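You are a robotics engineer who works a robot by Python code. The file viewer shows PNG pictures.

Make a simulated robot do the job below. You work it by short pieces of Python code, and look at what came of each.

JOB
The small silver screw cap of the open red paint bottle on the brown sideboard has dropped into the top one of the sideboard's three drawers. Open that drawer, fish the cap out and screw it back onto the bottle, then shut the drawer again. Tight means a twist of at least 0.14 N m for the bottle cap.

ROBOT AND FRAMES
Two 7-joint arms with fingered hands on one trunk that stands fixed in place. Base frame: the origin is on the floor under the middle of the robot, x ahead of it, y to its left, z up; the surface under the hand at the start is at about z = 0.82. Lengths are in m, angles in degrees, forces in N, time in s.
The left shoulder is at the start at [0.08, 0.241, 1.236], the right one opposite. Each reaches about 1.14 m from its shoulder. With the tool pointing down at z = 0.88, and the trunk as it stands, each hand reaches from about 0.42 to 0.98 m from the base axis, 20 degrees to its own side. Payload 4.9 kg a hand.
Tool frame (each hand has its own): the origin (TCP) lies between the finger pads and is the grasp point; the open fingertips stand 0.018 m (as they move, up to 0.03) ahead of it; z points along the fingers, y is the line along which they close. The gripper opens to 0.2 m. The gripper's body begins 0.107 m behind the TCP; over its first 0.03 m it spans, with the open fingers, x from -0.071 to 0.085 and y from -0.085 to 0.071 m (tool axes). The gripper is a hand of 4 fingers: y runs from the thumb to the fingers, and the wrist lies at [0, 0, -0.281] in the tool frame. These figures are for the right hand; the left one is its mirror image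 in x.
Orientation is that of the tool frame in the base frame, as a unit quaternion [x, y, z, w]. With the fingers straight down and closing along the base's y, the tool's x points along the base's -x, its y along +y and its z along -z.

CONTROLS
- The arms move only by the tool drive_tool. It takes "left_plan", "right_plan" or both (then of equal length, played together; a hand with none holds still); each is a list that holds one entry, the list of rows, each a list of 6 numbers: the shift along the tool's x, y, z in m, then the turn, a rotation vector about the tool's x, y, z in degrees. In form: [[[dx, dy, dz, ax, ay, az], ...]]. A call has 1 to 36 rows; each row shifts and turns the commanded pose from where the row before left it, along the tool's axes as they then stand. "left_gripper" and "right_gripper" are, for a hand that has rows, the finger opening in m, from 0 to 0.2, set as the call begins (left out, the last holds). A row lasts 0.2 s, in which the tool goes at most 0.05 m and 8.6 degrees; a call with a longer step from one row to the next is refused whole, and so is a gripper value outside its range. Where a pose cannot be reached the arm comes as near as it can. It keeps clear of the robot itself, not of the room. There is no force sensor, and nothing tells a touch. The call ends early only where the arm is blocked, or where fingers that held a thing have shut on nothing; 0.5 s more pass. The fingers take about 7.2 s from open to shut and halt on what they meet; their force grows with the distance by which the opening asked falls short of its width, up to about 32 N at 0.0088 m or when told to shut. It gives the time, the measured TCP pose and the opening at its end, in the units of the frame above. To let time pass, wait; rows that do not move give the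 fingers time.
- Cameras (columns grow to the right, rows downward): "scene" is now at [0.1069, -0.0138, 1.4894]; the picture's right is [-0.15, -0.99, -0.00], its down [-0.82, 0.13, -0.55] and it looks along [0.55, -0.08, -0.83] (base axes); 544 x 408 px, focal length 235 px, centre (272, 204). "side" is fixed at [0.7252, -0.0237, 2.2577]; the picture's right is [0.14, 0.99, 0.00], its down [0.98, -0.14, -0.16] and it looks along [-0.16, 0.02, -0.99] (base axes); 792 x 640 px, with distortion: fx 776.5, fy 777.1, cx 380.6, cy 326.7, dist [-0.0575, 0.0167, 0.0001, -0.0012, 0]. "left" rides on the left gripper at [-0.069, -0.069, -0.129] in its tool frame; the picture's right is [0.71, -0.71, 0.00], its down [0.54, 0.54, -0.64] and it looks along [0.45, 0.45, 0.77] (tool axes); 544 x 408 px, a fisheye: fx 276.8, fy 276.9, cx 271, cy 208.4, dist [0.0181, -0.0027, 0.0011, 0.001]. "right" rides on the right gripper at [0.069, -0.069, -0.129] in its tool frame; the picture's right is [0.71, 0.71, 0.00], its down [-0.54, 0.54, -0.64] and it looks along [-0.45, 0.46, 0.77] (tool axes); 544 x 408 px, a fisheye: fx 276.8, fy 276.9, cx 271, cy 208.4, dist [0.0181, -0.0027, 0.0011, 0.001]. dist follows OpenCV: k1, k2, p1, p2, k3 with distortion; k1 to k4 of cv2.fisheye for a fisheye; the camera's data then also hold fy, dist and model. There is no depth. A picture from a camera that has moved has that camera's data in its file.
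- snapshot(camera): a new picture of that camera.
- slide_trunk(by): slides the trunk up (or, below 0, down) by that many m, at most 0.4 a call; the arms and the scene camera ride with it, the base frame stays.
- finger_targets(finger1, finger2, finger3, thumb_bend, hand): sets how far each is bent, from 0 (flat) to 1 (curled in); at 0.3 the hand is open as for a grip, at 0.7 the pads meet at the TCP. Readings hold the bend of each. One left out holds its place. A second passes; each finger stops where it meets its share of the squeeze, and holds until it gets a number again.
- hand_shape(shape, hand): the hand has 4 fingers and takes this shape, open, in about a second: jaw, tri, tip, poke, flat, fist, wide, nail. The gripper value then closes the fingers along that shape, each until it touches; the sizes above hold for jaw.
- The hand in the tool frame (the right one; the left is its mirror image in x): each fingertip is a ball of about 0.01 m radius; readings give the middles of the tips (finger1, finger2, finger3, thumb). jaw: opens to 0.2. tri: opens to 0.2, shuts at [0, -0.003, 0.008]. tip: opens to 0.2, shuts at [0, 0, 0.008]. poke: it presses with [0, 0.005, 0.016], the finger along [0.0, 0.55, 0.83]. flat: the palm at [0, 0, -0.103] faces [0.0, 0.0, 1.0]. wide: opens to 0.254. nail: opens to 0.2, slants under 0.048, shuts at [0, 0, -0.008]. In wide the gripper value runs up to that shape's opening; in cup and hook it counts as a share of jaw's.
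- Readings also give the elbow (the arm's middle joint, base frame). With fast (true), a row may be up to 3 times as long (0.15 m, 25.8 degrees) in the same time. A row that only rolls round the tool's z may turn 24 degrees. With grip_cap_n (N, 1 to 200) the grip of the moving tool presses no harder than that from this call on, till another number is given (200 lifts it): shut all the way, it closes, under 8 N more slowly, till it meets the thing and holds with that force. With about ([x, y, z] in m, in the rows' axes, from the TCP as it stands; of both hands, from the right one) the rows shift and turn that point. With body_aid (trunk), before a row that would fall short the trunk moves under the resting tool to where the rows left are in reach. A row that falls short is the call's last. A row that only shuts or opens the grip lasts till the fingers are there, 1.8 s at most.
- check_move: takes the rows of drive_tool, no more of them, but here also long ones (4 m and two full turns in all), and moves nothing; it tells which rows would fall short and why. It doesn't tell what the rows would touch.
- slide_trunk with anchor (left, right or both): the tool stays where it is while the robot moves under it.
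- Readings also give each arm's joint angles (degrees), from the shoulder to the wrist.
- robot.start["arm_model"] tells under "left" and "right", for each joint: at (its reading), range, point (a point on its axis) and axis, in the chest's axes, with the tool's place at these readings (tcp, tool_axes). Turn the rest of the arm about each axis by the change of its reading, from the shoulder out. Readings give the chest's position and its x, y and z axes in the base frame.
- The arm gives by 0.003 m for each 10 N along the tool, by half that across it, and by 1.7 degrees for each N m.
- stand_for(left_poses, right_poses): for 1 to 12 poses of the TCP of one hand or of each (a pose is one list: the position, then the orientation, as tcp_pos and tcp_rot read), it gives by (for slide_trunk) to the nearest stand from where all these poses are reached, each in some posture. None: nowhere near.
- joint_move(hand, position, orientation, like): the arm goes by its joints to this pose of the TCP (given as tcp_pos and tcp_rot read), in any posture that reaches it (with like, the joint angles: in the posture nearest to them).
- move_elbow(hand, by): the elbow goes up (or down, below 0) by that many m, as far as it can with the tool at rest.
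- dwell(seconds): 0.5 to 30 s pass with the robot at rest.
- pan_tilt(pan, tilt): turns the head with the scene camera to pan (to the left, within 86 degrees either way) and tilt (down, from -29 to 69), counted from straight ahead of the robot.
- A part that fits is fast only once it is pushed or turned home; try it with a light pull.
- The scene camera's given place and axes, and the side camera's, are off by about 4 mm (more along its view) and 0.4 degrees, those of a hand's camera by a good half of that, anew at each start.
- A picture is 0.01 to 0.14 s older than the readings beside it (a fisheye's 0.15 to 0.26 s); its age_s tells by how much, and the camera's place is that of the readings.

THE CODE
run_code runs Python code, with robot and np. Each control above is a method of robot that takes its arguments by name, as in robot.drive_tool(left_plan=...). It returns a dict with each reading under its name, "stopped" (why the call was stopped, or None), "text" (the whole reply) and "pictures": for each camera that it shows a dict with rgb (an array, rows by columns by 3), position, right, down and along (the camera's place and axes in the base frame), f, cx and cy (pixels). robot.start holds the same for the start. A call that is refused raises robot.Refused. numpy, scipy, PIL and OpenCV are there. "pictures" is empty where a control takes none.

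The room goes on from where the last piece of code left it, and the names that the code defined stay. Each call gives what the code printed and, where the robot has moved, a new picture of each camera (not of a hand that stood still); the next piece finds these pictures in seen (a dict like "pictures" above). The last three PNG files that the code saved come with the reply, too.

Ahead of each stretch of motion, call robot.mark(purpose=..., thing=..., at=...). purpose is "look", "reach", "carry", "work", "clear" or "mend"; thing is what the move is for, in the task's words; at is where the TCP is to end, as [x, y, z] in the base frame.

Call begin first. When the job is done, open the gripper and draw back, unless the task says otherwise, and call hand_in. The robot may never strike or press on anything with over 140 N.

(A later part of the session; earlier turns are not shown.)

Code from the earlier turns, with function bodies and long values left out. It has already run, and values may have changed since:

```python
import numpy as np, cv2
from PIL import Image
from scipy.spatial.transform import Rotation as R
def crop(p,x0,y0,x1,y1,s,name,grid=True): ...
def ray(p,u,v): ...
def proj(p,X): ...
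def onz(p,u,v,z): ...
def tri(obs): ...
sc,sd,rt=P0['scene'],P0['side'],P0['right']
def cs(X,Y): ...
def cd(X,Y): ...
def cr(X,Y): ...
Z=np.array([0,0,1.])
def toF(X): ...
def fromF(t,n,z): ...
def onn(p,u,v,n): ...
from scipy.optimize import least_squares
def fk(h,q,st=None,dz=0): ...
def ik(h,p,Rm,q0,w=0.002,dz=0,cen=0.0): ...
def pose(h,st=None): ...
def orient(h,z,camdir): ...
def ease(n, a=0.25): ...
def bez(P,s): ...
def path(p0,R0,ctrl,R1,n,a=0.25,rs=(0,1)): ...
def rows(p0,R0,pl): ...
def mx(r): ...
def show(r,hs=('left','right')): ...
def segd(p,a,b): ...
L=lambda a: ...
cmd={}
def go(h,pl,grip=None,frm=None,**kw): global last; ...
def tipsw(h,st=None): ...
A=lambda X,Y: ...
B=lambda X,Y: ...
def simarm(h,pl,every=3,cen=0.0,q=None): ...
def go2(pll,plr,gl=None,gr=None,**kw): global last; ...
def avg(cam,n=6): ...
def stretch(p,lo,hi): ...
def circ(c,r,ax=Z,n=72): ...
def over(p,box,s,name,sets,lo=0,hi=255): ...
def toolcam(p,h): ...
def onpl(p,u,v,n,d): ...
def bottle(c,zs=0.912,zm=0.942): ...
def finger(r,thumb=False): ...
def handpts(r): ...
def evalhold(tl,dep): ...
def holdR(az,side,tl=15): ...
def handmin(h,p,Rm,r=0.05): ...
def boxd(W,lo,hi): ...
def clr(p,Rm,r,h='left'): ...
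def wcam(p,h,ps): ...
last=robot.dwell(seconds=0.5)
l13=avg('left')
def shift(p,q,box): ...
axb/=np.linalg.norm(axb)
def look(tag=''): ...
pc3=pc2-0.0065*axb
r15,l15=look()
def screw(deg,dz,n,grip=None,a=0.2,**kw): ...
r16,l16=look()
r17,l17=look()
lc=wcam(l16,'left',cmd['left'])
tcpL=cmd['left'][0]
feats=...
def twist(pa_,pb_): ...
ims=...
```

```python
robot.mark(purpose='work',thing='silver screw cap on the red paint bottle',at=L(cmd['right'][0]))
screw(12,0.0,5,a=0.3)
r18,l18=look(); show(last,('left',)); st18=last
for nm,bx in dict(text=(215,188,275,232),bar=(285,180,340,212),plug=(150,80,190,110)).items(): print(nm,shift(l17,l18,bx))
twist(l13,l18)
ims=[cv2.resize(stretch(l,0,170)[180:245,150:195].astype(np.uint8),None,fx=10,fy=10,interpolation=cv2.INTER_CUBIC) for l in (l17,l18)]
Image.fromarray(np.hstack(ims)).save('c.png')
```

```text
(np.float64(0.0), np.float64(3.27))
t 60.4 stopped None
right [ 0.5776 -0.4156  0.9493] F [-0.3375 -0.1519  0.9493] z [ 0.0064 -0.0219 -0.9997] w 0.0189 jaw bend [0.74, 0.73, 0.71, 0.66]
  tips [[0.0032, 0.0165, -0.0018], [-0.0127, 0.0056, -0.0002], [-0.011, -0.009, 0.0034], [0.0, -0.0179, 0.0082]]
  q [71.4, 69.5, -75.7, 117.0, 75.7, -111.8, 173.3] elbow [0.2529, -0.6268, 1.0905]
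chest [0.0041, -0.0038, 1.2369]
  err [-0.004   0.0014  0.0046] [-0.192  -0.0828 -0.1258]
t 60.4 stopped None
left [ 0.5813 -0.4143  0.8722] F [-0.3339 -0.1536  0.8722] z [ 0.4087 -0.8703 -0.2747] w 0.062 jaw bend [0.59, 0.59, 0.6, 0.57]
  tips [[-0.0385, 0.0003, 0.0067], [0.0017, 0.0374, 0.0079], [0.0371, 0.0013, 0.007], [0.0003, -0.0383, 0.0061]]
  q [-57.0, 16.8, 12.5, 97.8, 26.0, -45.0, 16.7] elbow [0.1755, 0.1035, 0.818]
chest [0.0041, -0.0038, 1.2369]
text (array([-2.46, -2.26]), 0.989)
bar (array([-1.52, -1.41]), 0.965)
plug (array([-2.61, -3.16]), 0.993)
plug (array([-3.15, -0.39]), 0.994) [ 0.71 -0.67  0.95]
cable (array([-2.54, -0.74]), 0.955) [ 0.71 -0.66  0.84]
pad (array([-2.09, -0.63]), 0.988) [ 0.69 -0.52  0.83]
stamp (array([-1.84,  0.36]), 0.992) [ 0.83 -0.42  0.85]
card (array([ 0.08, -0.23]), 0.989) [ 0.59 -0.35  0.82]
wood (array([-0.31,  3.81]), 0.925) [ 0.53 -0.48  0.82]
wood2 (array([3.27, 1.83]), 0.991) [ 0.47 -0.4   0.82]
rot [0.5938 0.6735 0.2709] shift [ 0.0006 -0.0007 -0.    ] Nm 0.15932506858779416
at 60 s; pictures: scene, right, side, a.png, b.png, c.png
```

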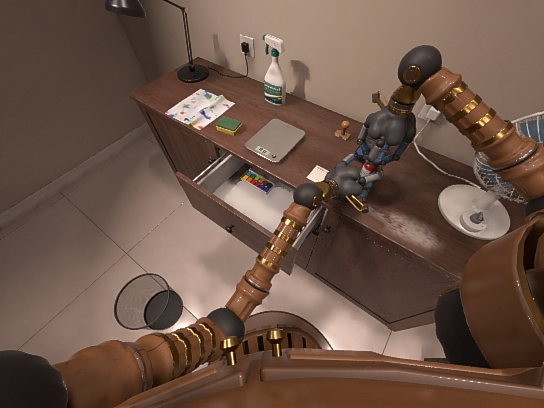

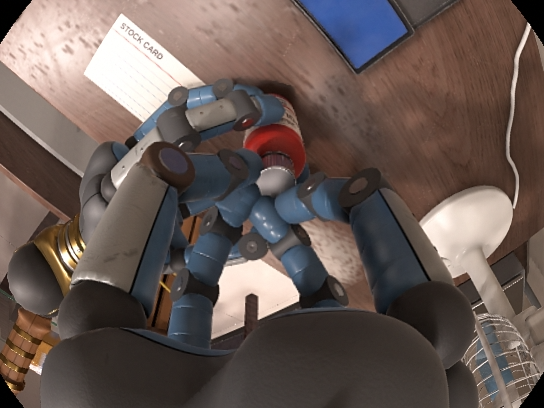

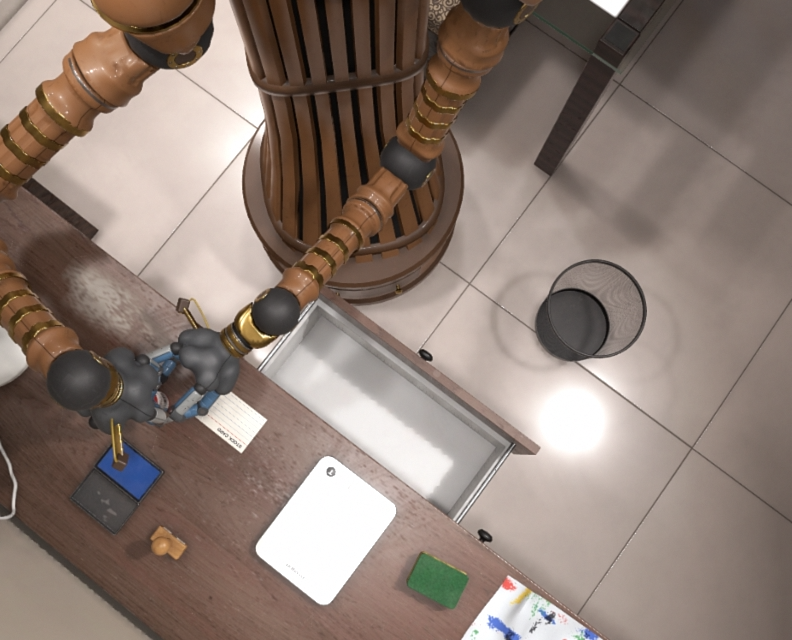

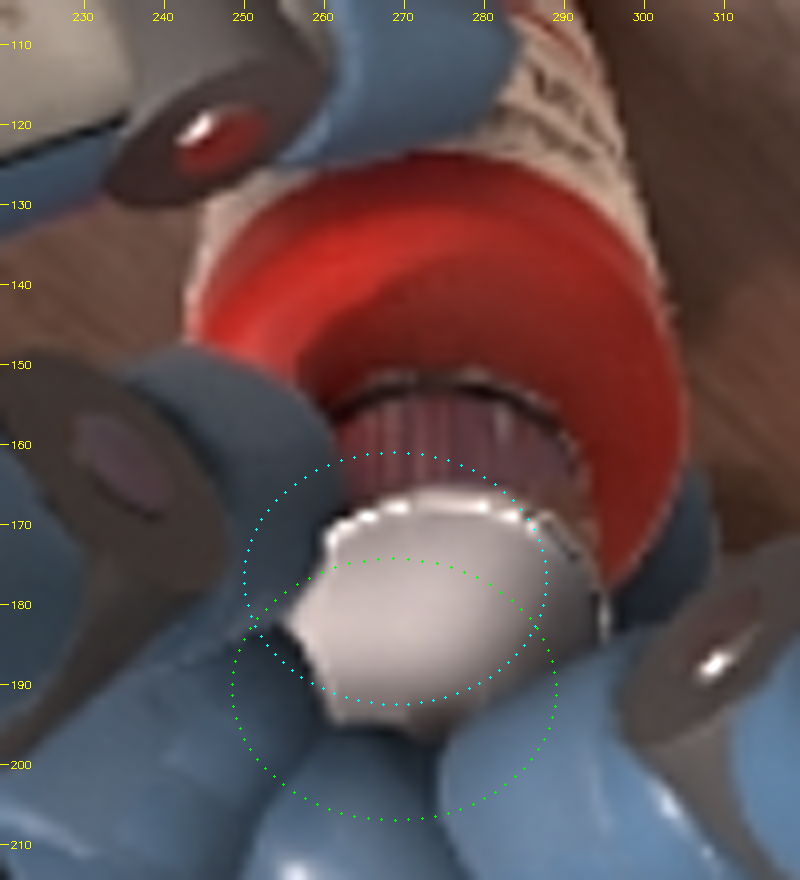

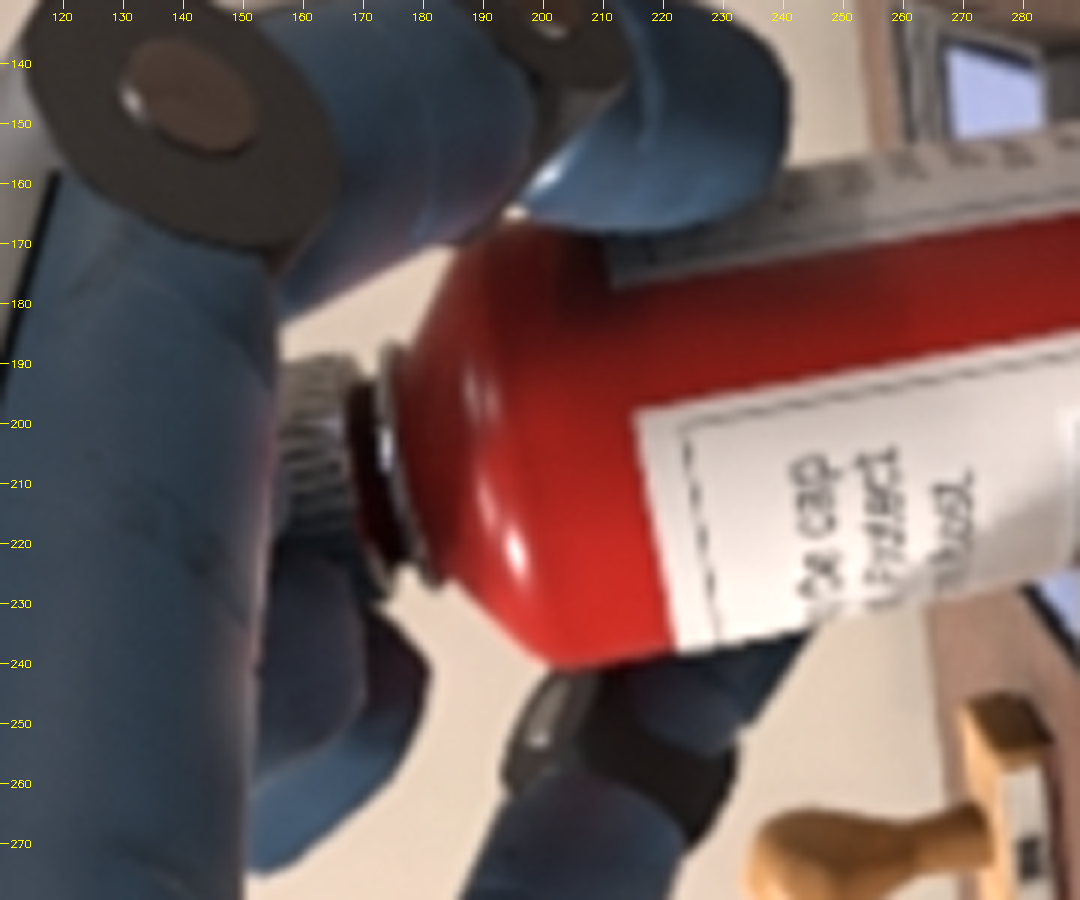

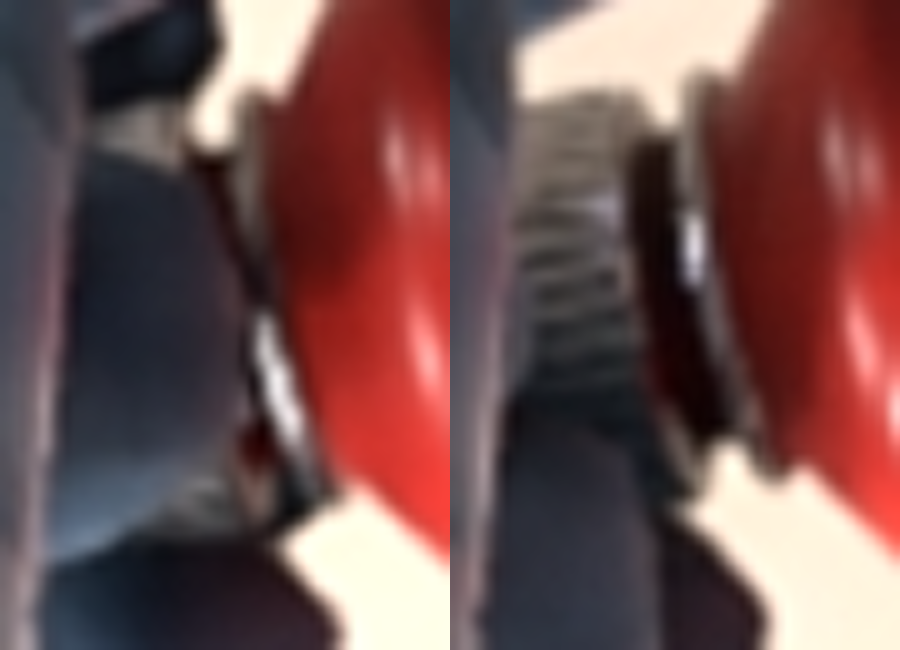

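```python
p,Rm=cmd['right']; up=p+0.016*axb; Rb_=Rm@R.from_rotvec([0,0,np.radians(-148)]).as_matrix()
s=ease(11,0.25)
pl=[(p+0.002*axb,Rm)]*4+[(p+0.007*axb,Rm)]+[(p+axb*min(0.016,0.012+0.004*i),Rm@R.from_rotvec([0,0,np.radians(-148*x)]).as_matrix()) for i,x in enumerate(s)]+[(up,Rb_)]
robot.mark(purpose='mend',thing='silver screw cap on the red paint bottle',at=L(up))
go('right',pl,0.036)
r19,l19=look(); show(last,('left',)); st19=last
for nm,bx in dict(text=(215,188,275,232),bar=(285,180,340,212),plug=(150,80,190,110)).items(): print(nm,shift(l13,l19,bx))
def strip(ls,name='c.png'):
    Image.fromarray(np.hstack([cv2.resize(stretch(l,0,170)[180:245,150:195].astype(np.uint8),None,fx=10,fy=10,interpolation=cv2.INTER_CUBIC) for l in ls])).save(name)
strip((l17,l18,l19))
```

```text
Traceback (most recent call last):
  File "code50", line 6, in <module>
    go('right',pl,0.036)
    ~~^^^^^^^^^^^^^^^^^^
  File "code15", line 8, in go
    last=robot.drive_tool(**args,**kw); cmd[h]=pl[-1]
Refused: row 7 steps farther than a row can; nothing moved
at 60 s; pictures: scene, side
```

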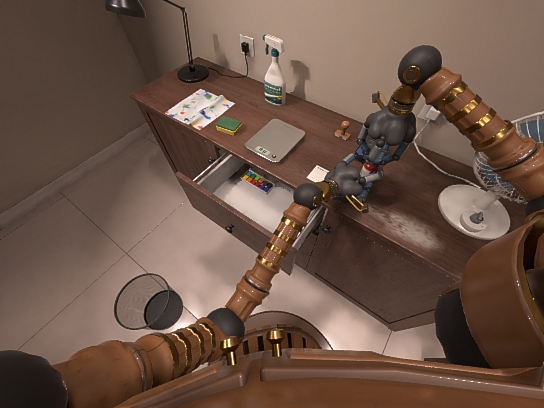

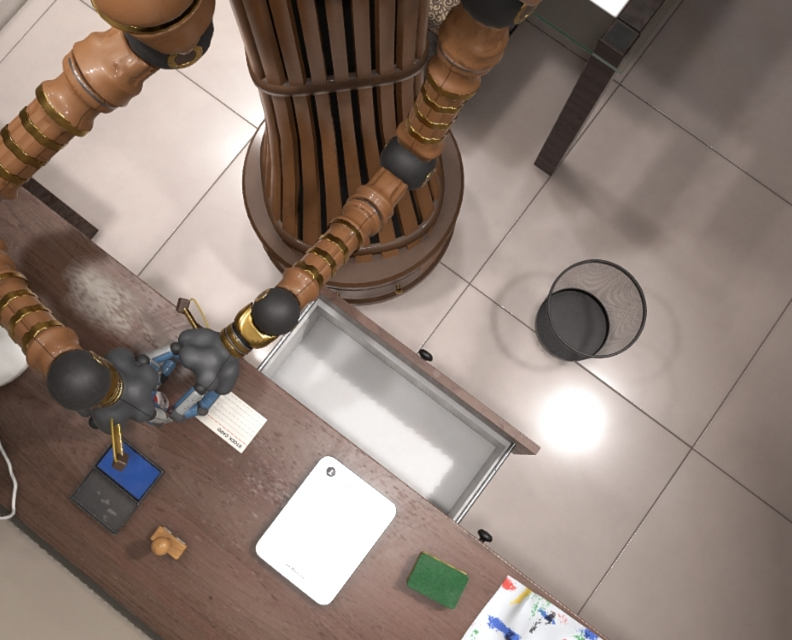

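```python
pl=[(p+0.002*axb,Rm)]*5+[(p+0.006*axb,Rm),(p+0.012*axb,Rm)]+[(up,Rm@R.from_rotvec([0,0,np.radians(-148*x)]).as_matrix()) for x in s]+[(up,Rb_)]
robot.mark(purpose='mend',thing='silver screw cap on the red paint bottle',at=L(up))
go('right',pl,0.038)
r19,l19=look(); show(last,('left',)); st19=last
for nm,bx in dict(text=(215,188,275,232),bar=(285,180,340,212),plug=(150,80,190,110)).items(): print(nm,shift(l13,l19,bx))
def strip(ls,name='c.png'):
    Image.fromarray(np.hstack([cv2.resize(stretch(l,0,170)[180:245,150:195].astype(np.uint8),None,fx=10,fy=10,interpolation=cv2.INTER_CUBIC) for l in ls])).save(name)
strip((l17,l18,l19))
```

```text
t 64.6 stopped None
right [ 0.5811 -0.4156  0.9623] F [-0.335  -0.1544  0.9623] z [ 0.0058 -0.0221 -0.9997] w 0.0388 jaw bend [0.63, 0.63, 0.62, 0.62]
  tips [[0.0291, -0.0004, 0.0082], [0.0, 0.0295, 0.0077], [-0.029, 0.0002, 0.0077], [-0.0001, -0.0292, 0.0077]]
  q [73.2, 83.8, -84.3, 116.8, 85.6, -98.4, 27.7] elbow [0.2441, -0.6594, 1.1951]
chest [0.004, -0.0046, 1.2367]
  err [-0.0004  0.0011  0.0016] [-0.2031 -0.0401  0.3142]
t 64.6 stopped None
left [ 0.5785 -0.4135  0.8738] F [-0.3354 -0.1511  0.8738] z [ 0.4083 -0.874  -0.2636] w 0.0617 jaw bend [0.59, 0.6, 0.59, 0.57]
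  tips [[-0.0371, -0.0005, 0.0078], [0.0021, 0.036, 0.0063], [0.0371, 0.0013, 0.007], [0.0007, -0.0391, 0.0067]]
  q [-57.0, 16.3, 12.4, 98.2, 26.6, -44.3, 16.2] elbow [0.177, 0.1066, 0.8198]
chest [0.004, -0.0046, 1.2367]
text (array([-0.02,  0.68]), 0.993)
bar (array([-0.38,  0.15]), 0.994)
plug (array([0.1 , 0.18]), 0.997)
at 65 s; pictures: scene, right, side, a.png, b.png, c.png
```

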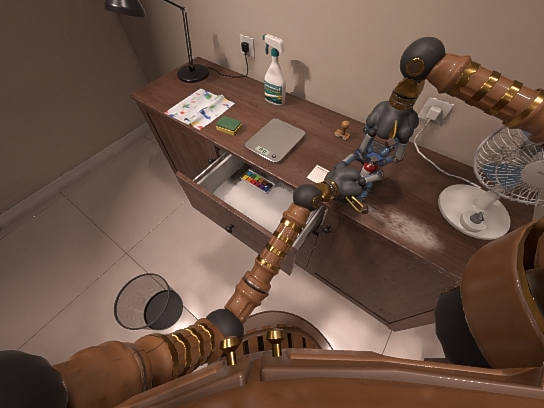

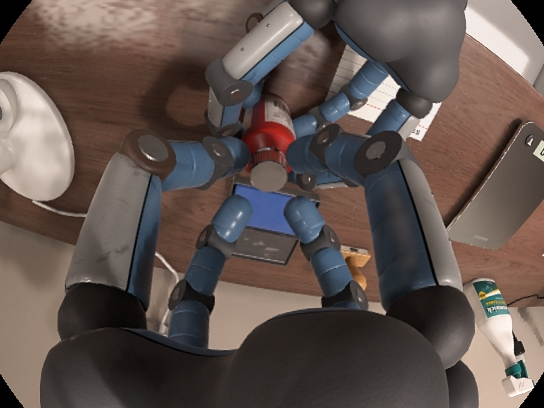

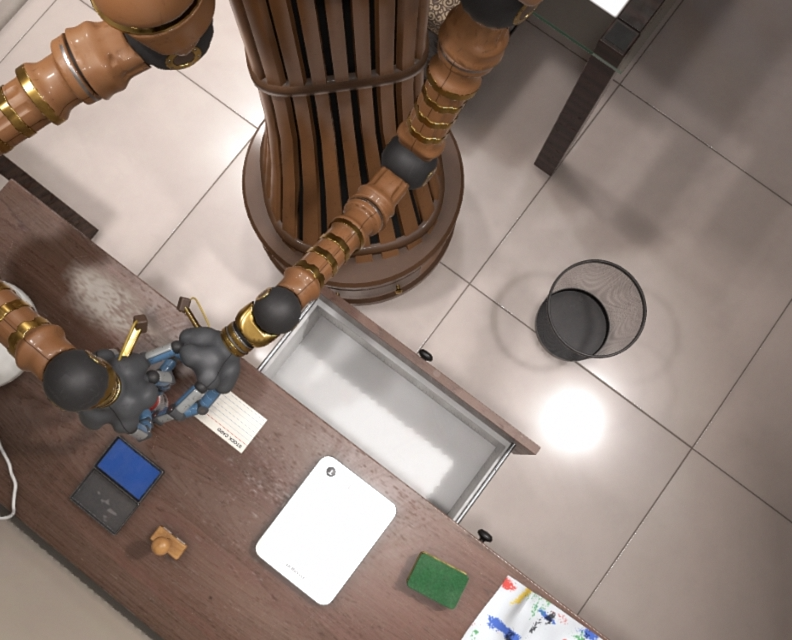

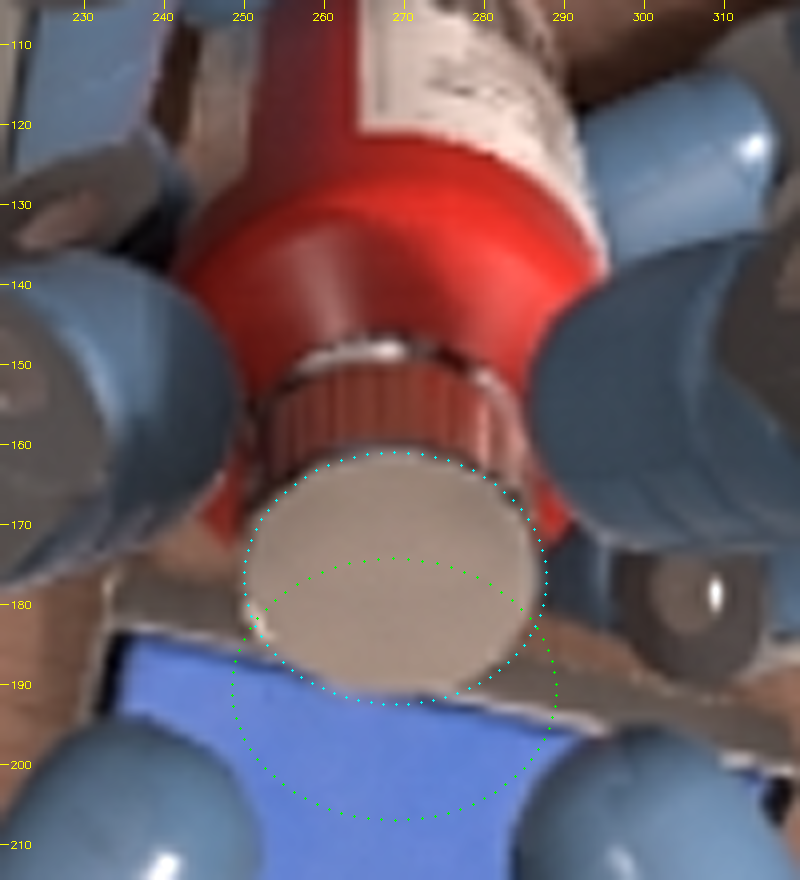

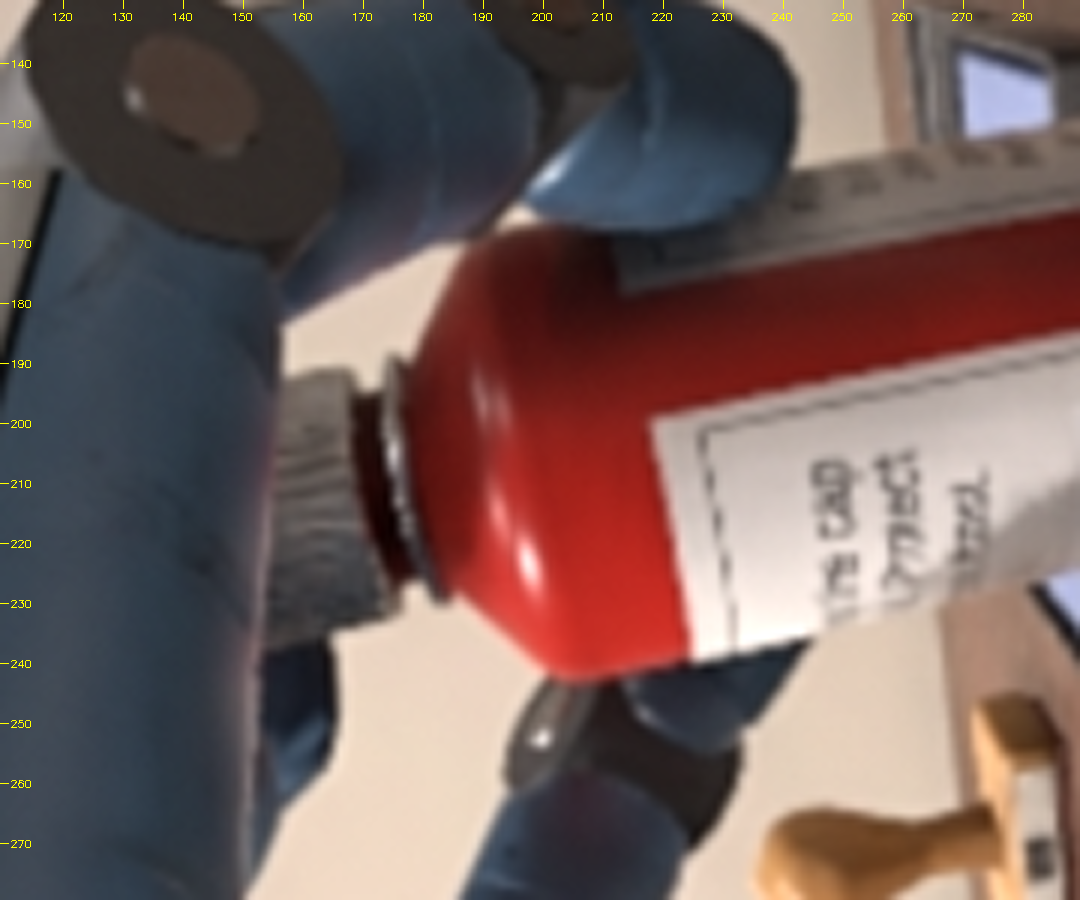

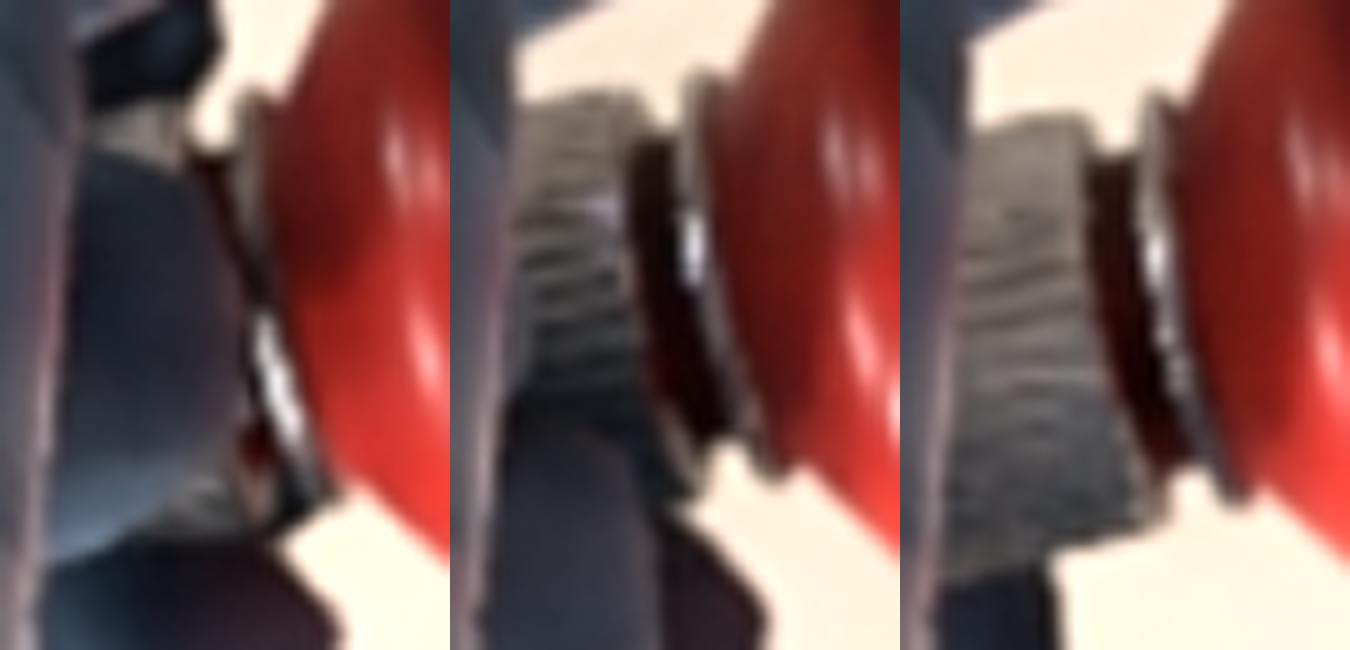

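```python
pd=up-0.0178*axb+Rb_@np.array([-0.0002,-0.0002,0])
robot.mark(purpose='mend',thing='silver screw cap on the red paint bottle',at=L(pd))
go('right',path(up,Rb_,[pd],Rb_,4,a=0.4),0.032)
go('right',[(pd,Rb_)]*7,0.0,grip_cap_n=20)
r20=avg('right',4); l20=avg('left',4)
robot.mark(purpose='work',thing='silver screw cap on the red paint bottle',at=L(pd))
screw(15,0.0,4,a=0.3)
r21,l21=look(); show(last,('left',))
for nm,bx in dict(text=(215,188,275,232),bar=(285,180,340,212),plug=(150,80,190,110)).items(): print(nm,shift(l19,l20,bx),shift(l20,l21,bx))
strip((l19,l20,l21))
```

```text
t 65.9 stopped None
right [ 0.5806 -0.4178  0.9455] F [-0.3369 -0.1556  0.9455] z [ 0.0042 -0.0208 -0.9998] w 0.0343 jaw bend [0.67, 0.68, 0.68, 0.63]
  tips [[0.0205, -0.0008, 0.0053], [0.0, 0.0191, 0.004], [-0.0171, -0.0002, 0.0042], [-0.0001, -0.021, 0.0048]]
  q [73.6, 82.6, -85.7, 116.7, 83.9, -97.7, 27.4] elbow [0.2467, -0.6572, 1.1811]
chest [0.0039, -0.0047, 1.2367]
  err [-0.0009 -0.0006  0.0026] [-0.133   0.0491  0.1529]
t 67.8 stopped None
right [ 0.5806 -0.4178  0.9453] F [-0.3369 -0.1556  0.9453] z [ 0.0042 -0.0208 -0.9998] w 0.0333 jaw bend [0.67, 0.68, 0.69, 0.64]
  tips [[0.0201, -0.0012, 0.0037], [-0.0001, 0.0183, 0.0042], [-0.0171, -0.0002, 0.0042], [0.0003, -0.02, 0.0056]]
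  q [73.6, 82.6, -85.7, 116.7, 83.9, -97.7, 27.3] elbow [0.2467, -0.6572, 1.1811]
chest [0.0039, -0.0048, 1.2367]
  err [-0.0009 -0.0006  0.0024] [-0.133   0.0491  0.1529]
(np.float64(0.0), np.float64(5.29))
t 69.1 stopped None
right [ 0.5806 -0.4177  0.9451] F [-0.3368 -0.1555  0.9451] z [ 0.0099 -0.0212 -0.9997] w 0.0333 jaw bend [0.67, 0.69, 0.69, 0.64]
  tips [[0.0209, -0.0018, 0.0057], [0.0018, 0.0183, 0.0041], [-0.0169, 0.0024, 0.0034], [0.0003, -0.02, 0.0056]]
  q [73.6, 82.4, -85.5, 116.9, 83.8, -97.9, 42.2] elbow [0.2442, -0.6557, 1.1791]
chest [0.0044, -0.0032, 1.2355]
  err [-0.0009 -0.0005  0.0022] [-0.1551 -0.2771  0.3643]
t 69.1 stopped None
left [ 0.5782 -0.4135  0.8739] F [-0.3356 -0.1509  0.8739] z [ 0.4039 -0.8766 -0.2617] w 0.0616 jaw bend [0.59, 0.6, 0.59, 0.57]
  tips [[-0.0369, -0.001, 0.0078], [0.0021, 0.036, 0.0063], [0.0371, 0.0013, 0.007], [0.0007, -0.0391, 0.0067]]
  q [-56.9, 16.4, 12.4, 98.3, 27.0, -44.6, 15.8] elbow [0.1765, 0.1086, 0.8171]
chest [0.0044, -0.0032, 1.2355]
text (array([-0.05, -0.29]), 0.997) (array([0.3, 0.8]), 0.994)
bar (array([-0.  , -0.06]), 0.998) (array([0.62, 0.37]), 0.991)
plug (array([0.08, 0.31]), 0.996) (array([0.25, 0.8 ]), 0.993)
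at 69 s; pictures: scene, right, side, a.png, b.png, c.png
```

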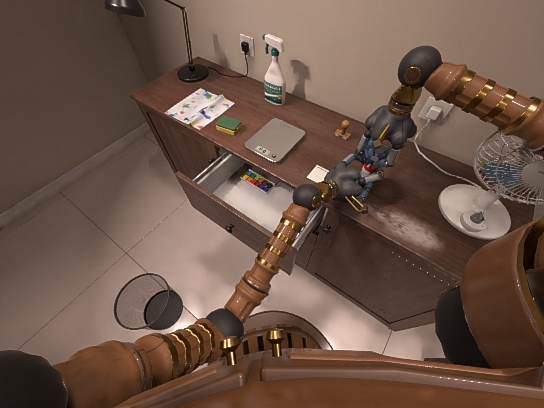

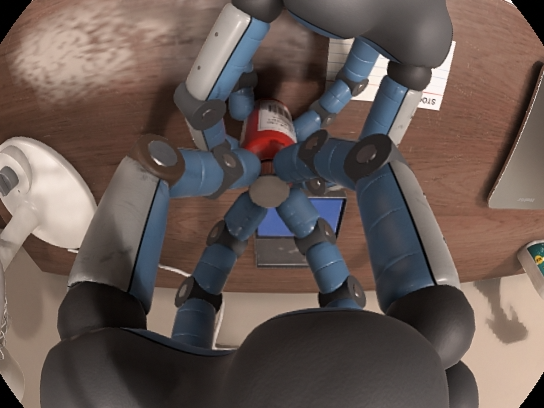

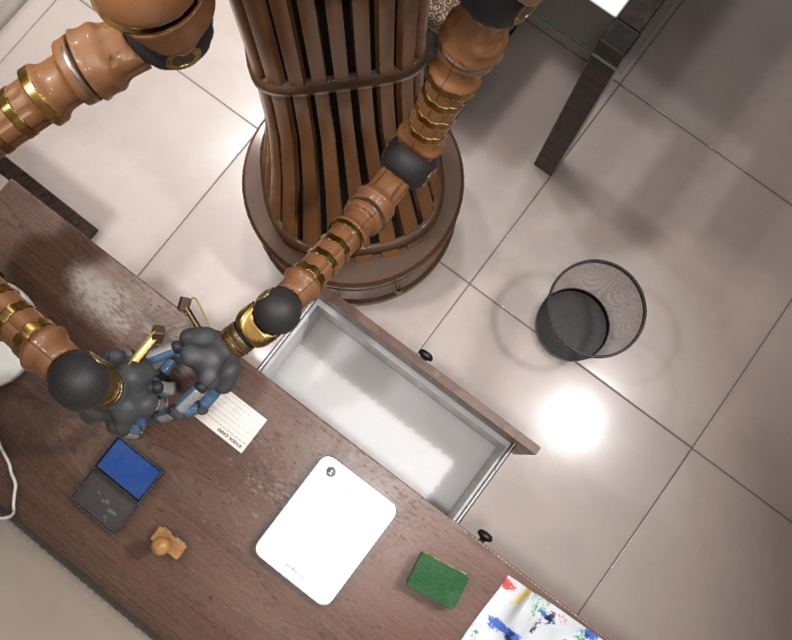

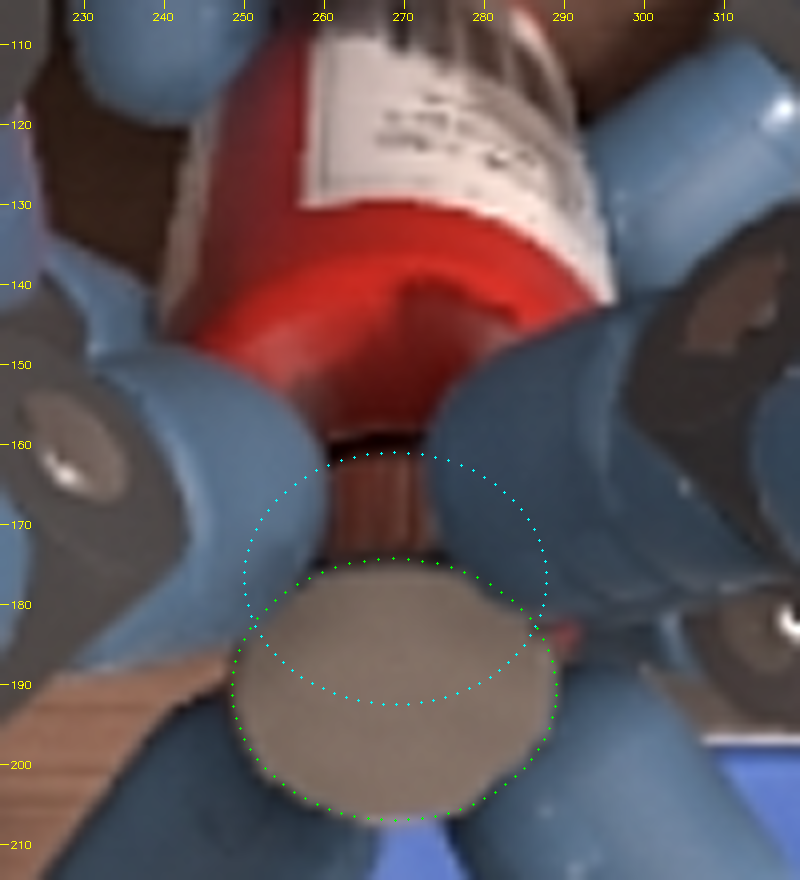

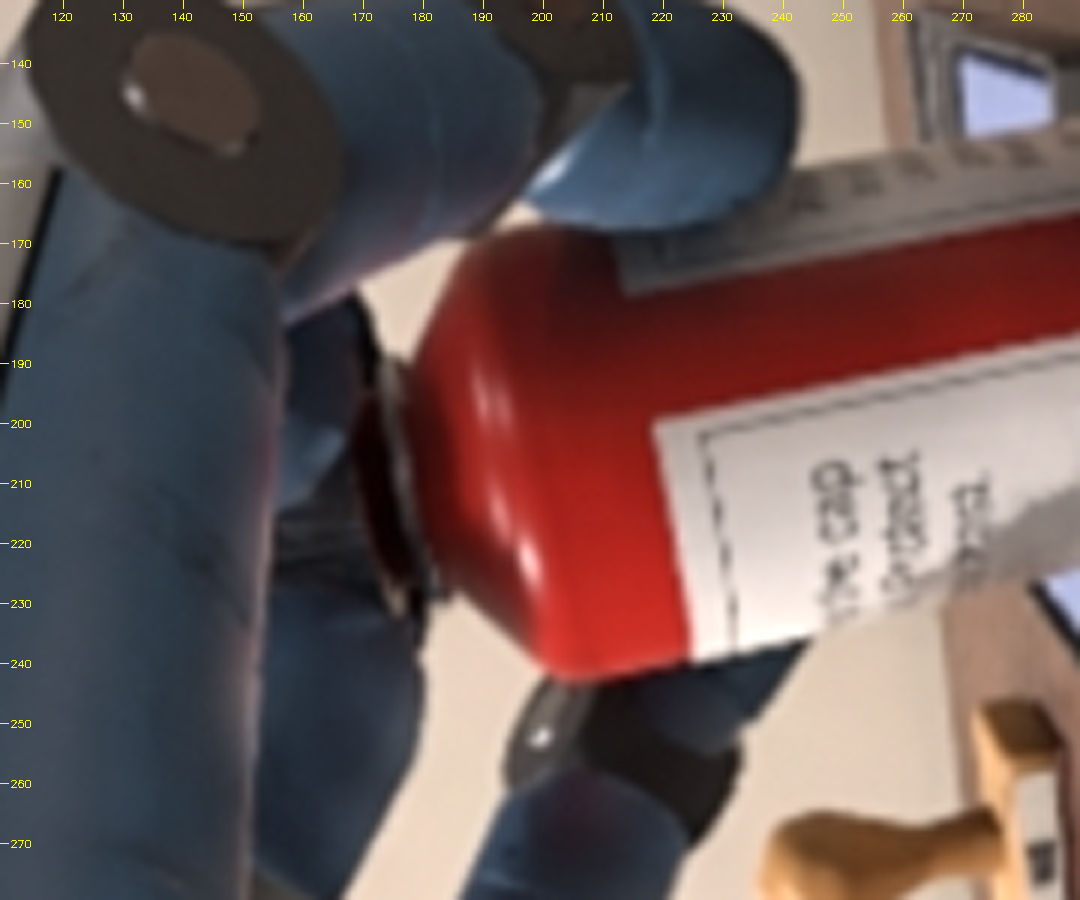

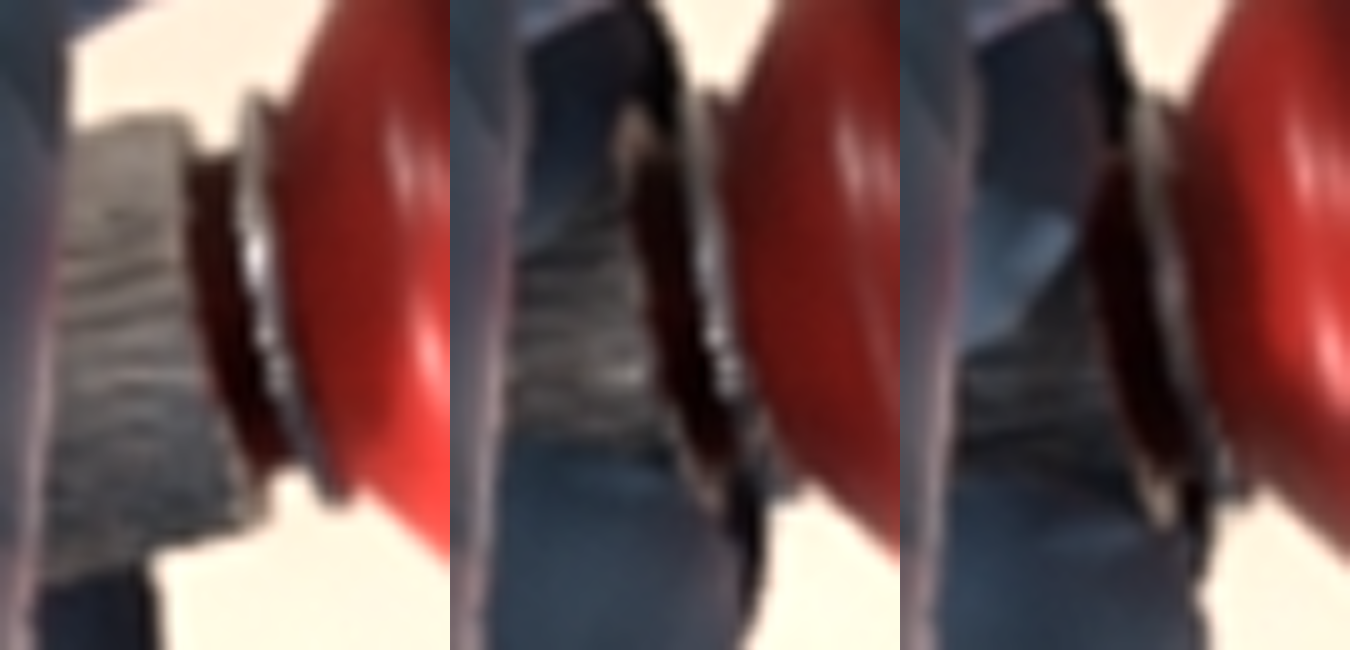

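```python
screw(10,0.0005,4,a=0.3)
r22,l22=look(); show(last,('left',))
for nm,bx in dict(text=(215,188,275,232),bar=(285,180,340,212),plug=(150,80,190,110)).items(): print(nm,shift(l19,l22,bx))
feats.pop('wood',None); feats.pop('wood2',None)
twist(l19,l21); twist(l19,l22); twist(l19,l17)
strip((l19,l21,l22))
```

```text
(np.float64(0.0002), np.float64(3.53))
t 70.2 stopped None
right [ 0.5813 -0.4174  0.9458] F [-0.3361 -0.1558  0.9458] z [ 0.0053 -0.0217 -0.9997] w 0.0333 jaw bend [0.67, 0.69, 0.69, 0.64]
  tips [[0.0195, -0.0029, 0.004], [0.0026, 0.0177, 0.0041], [-0.0162, 0.0015, 0.0035], [0.0003, -0.02, 0.0056]]
  q [73.5, 81.8, -85.0, 116.8, 83.4, -98.6, 51.9] elbow [0.2451, -0.654, 1.1755]
chest [0.0046, -0.0031, 1.2355]
  err [-0.0002 -0.0001  0.0034] [-0.1864 -0.0044  0.7059]
t 70.2 stopped None
left [ 0.5782 -0.4135  0.8738] F [-0.3356 -0.1509  0.8738] z [ 0.4011 -0.878  -0.2612] w 0.062 jaw bend [0.59, 0.59, 0.59, 0.57]
  tips [[-0.0369, -0.001, 0.0078], [0.0017, 0.0369, 0.0077], [0.0371, 0.0013, 0.007], [0.0007, -0.0391, 0.0067]]
  q [-56.7, 16.4, 12.4, 98.2, 27.4, -44.8, 15.6] elbow [0.1781, 0.1088, 0.8205]
chest [0.0046, -0.0031, 1.2355]
text (array([0.02, 1.38]), 0.995)
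bar (array([-0.15,  1.24]), 0.981)
plug (array([0.29, 1.8 ]), 0.993)
plug (array([0.28, 1.06]), 0.994) [ 0.71 -0.67  0.95]
cable (array([0.18, 0.8 ]), 0.97) [ 0.71 -0.66  0.84]
pad (array([0.06, 0.54]), 0.995) [ 0.69 -0.52  0.83]
stamp (array([0.2 , 0.55]), 0.995) [ 0.83 -0.42  0.85]
card (array([0.18, 0.05]), 0.954) [ 0.59 -0.35  0.82]
rot [ 0.0132 -0.0301 -0.2984] shift [-0.0004  0.0005  0.0001] Nm -0.17550309588560845
plug (array([0.29, 1.8 ]), 0.993) [ 0.71 -0.67  0.95]
cable (array([0.05, 1.76]), 0.976) [ 0.71 -0.66  0.84]
pad (array([-0.04,  1.16]), 0.996) [ 0.69 -0.52  0.83]
stamp (array([0.05, 1.25]), 0.994) [ 0.83 -0.42  0.85]
card (array([0.33, 0.44]), 0.914) [ 0.59 -0.35  0.82]
rot [-0.0145  0.0593 -0.5272] shift [-0.0006  0.0005  0.0001] Nm -0.3101324249055414
plug (array([-0.59,  2.61]), 0.992) [ 0.71 -0.67  0.95]
cable (array([-0.85,  2.16]), 0.978) [ 0.71 -0.66  0.84]
pad (array([-0.53,  1.64]), 0.992) [ 0.69 -0.52  0.83]
stamp (array([0.01, 1.68]), 0.986) [ 0.83 -0.42  0.85]
card (array([0.37, 0.48]), 0.918) [ 0.59 -0.35  0.82]
rot [ 0.2818  0.0652 -0.5894] shift [-0.0007  0.0001 -0.    ] Nm -0.34668139317663327
at 70 s; pictures: scene, right, side, a.png, b.png, c.png
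```

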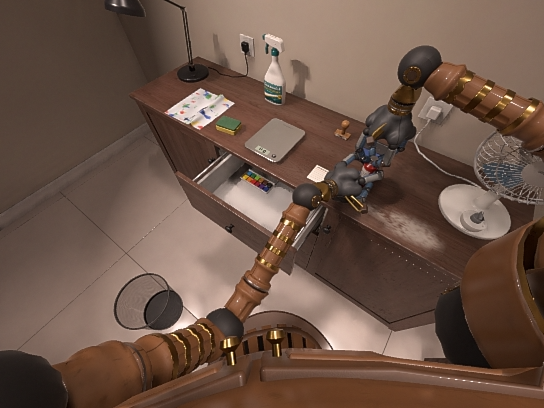

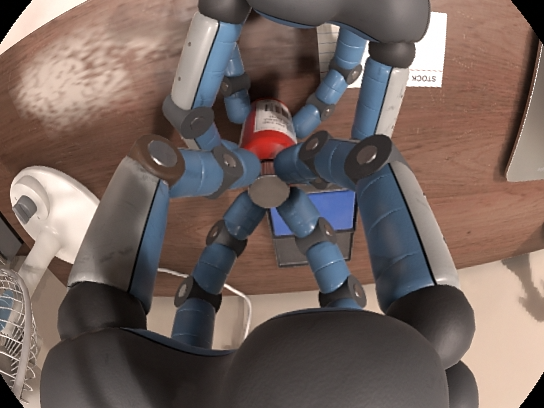

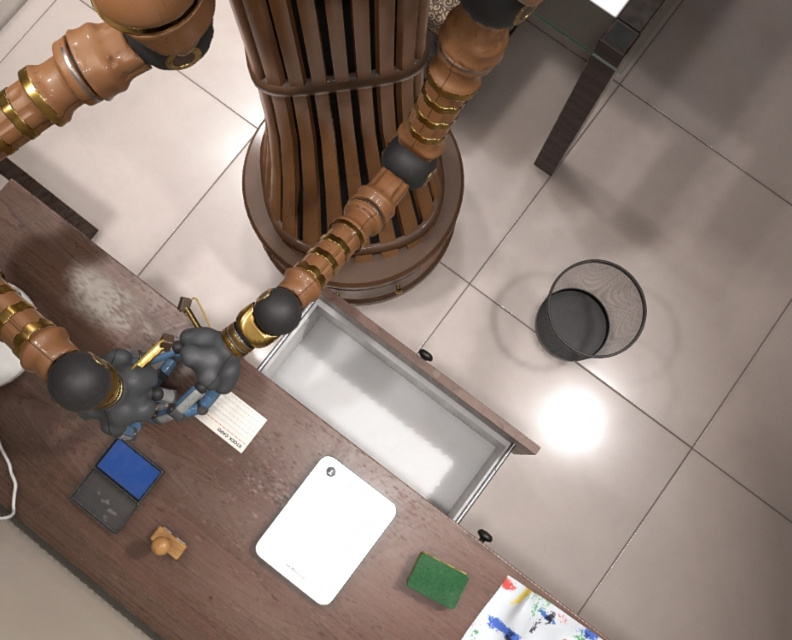

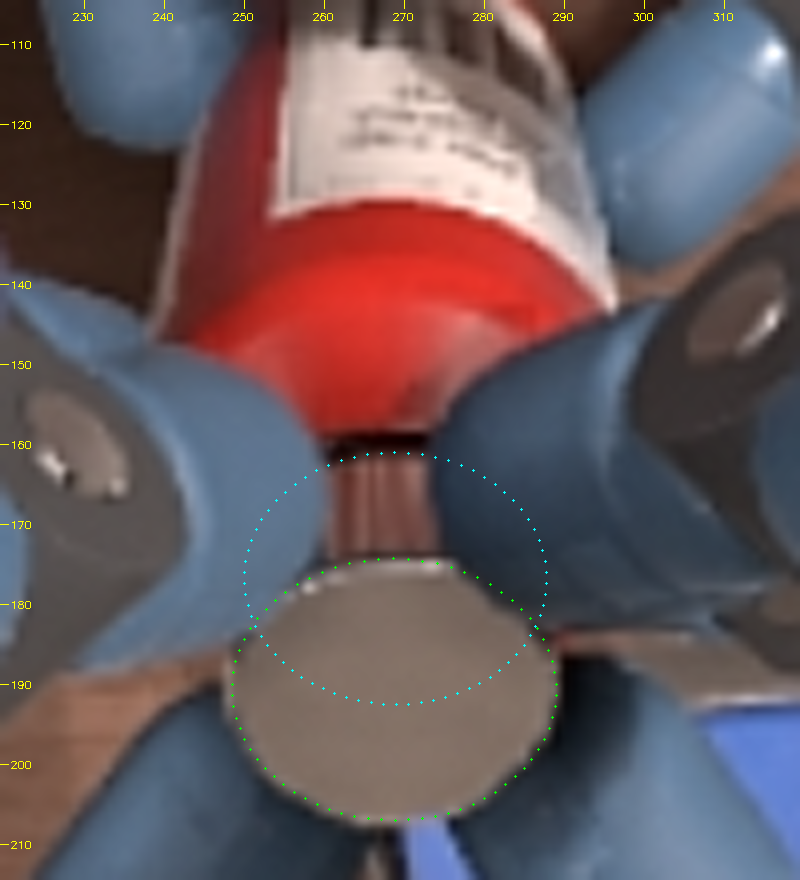

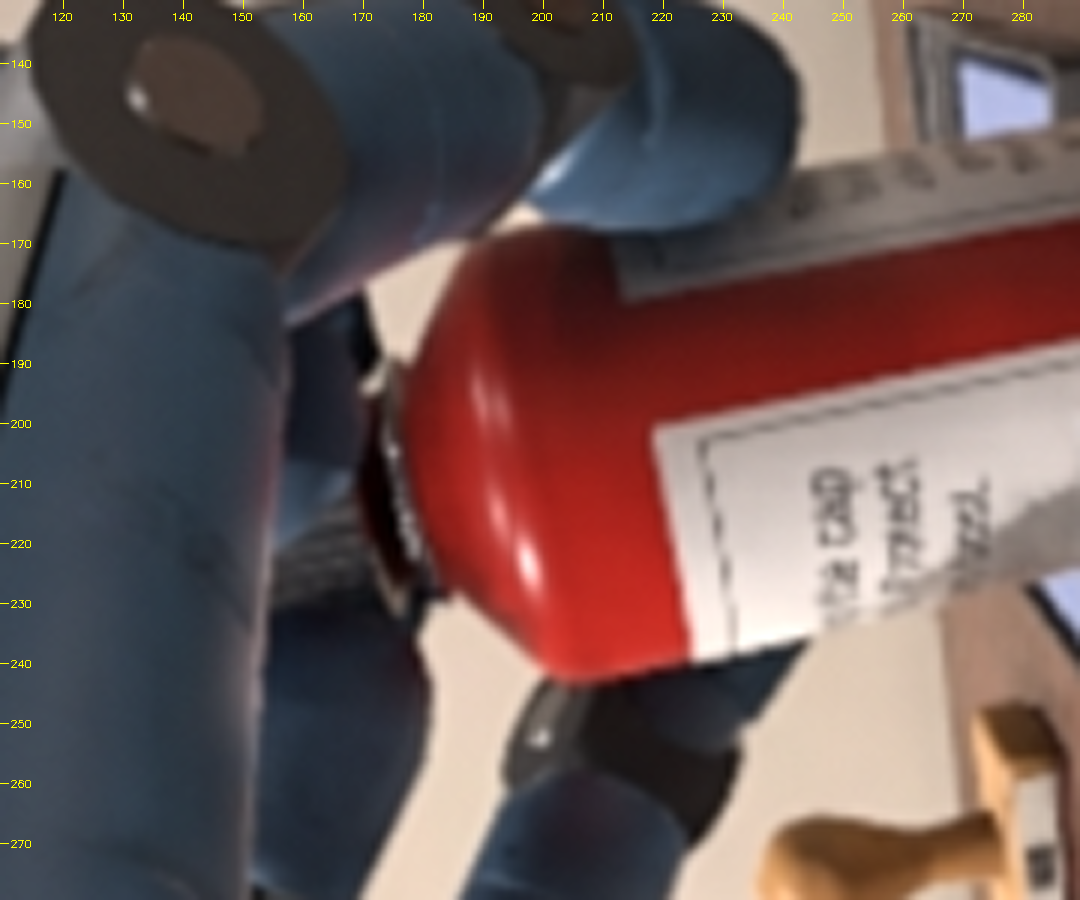

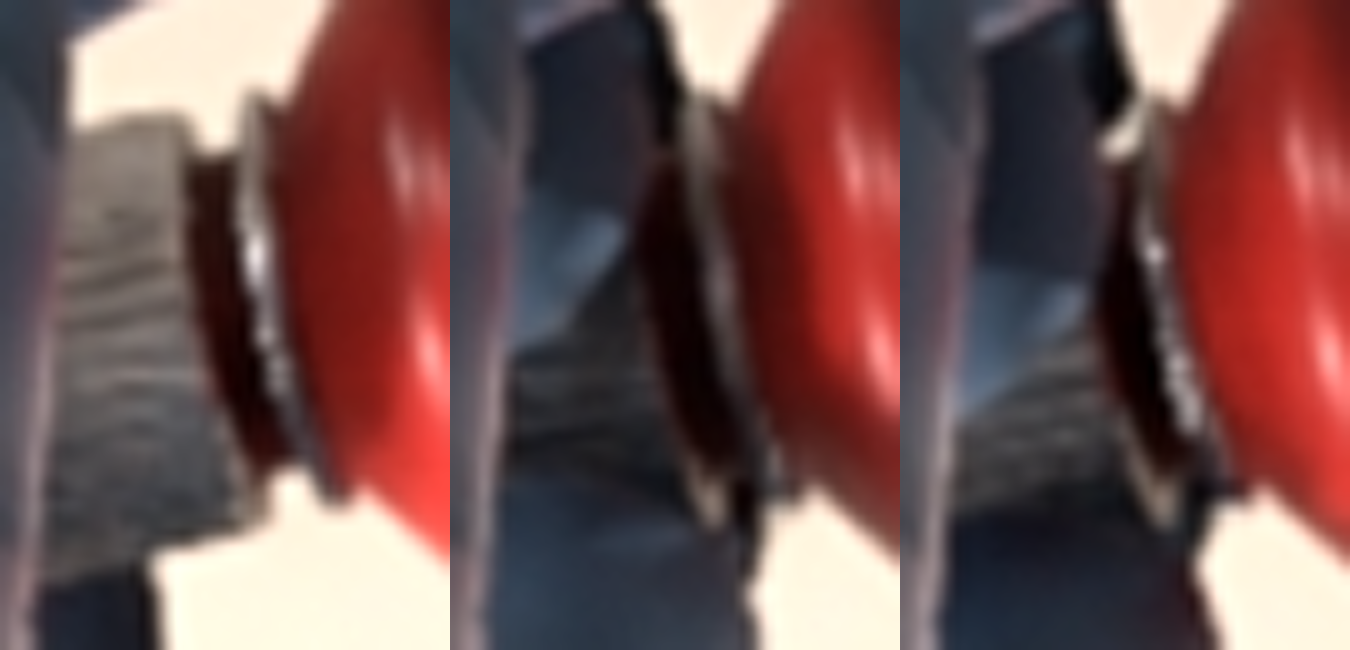

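```python
p,Rm=cmd['right']; rest=np.array([0.585,-0.46,1.12])
robot.mark(purpose='clear',thing='silver screw cap on the red paint bottle',at=L(rest))
go('right',[(p,Rm)],0.044)
assert min(np.hypot(t[0],t[1]) for t in last['right_fingertips'])>0.026
plr=path(p,Rm,[p+0.1*Z,rest],Rm,10,a=0.35)
go2([cmd['left']]*10,plr,0.074,None)
l23=avg('left',4); r23=avg('right',4)
crop(stretch(l23,0,220),110,100,400,290,4,'a.png')
```

```text
t 71.7 stopped None
right [ 0.5808 -0.4182  0.9449] F [-0.337  -0.156   0.9449] z [ 0.008  -0.022  -0.9997] w 0.0443 jaw bend [0.62, 0.62, 0.62, 0.61]
  tips [[0.0295, -0.0004, 0.0075], [0.0001, 0.0305, 0.0067], [-0.0301, -0.0006, 0.0068], [0.0004, -0.0306, 0.0084]]
  q [73.5, 81.7, -85.1, 116.8, 83.3, -98.5, 52.3] elbow [0.2447, -0.6562, 1.1757]
chest [0.0046, -0.0032, 1.2355]
  err [-0.0007 -0.0009  0.0025] [-0.1991 -0.1701  0.223 ]
t 74.2 stopped None
left [ 0.5781 -0.4135  0.8738] F [-0.3356 -0.1508  0.8738] z [ 0.405  -0.8744 -0.2671] w 0.075 jaw bend [0.55, 0.55, 0.56, 0.54]
  tips [[-0.0461, -0.0004, 0.0084], [0.0, 0.0471, 0.0081], [0.0453, 0.0009, 0.0083], [0.0004, -0.0478, 0.0083]]
  q [-57.0, 16.5, 12.5, 98.3, 26.5, -44.9, 16.6] elbow [0.1785, 0.1057, 0.8182]
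right [ 0.583  -0.4591  1.1216] F [-0.3643 -0.1866  1.1216] z [ 0.008  -0.022  -0.9997] w 0.0438 jaw bend [0.61, 0.61, 0.61, 0.61]
  tips [[0.0322, 0.0006, 0.0073], [-0.0002, 0.0319, 0.0079], [-0.0318, -0.0001, 0.0092], [0.0004, -0.0306, 0.0084]]
  q [76.4, 102.9, -77.6, 109.4, 104.9, -97.4, 45.2] elbow [0.2205, -0.6535, 1.345]
chest [0.0042, -0.0031, 1.2356]
left err [-0.      0.0002 -0.0002] [ 0.3637  0.3874 -0.0965]
right err [-0.002   0.0009  0.0016] [-0.1991 -0.1701  0.223 ]
at 74 s; pictures: scene, right, left, side, a.png
```

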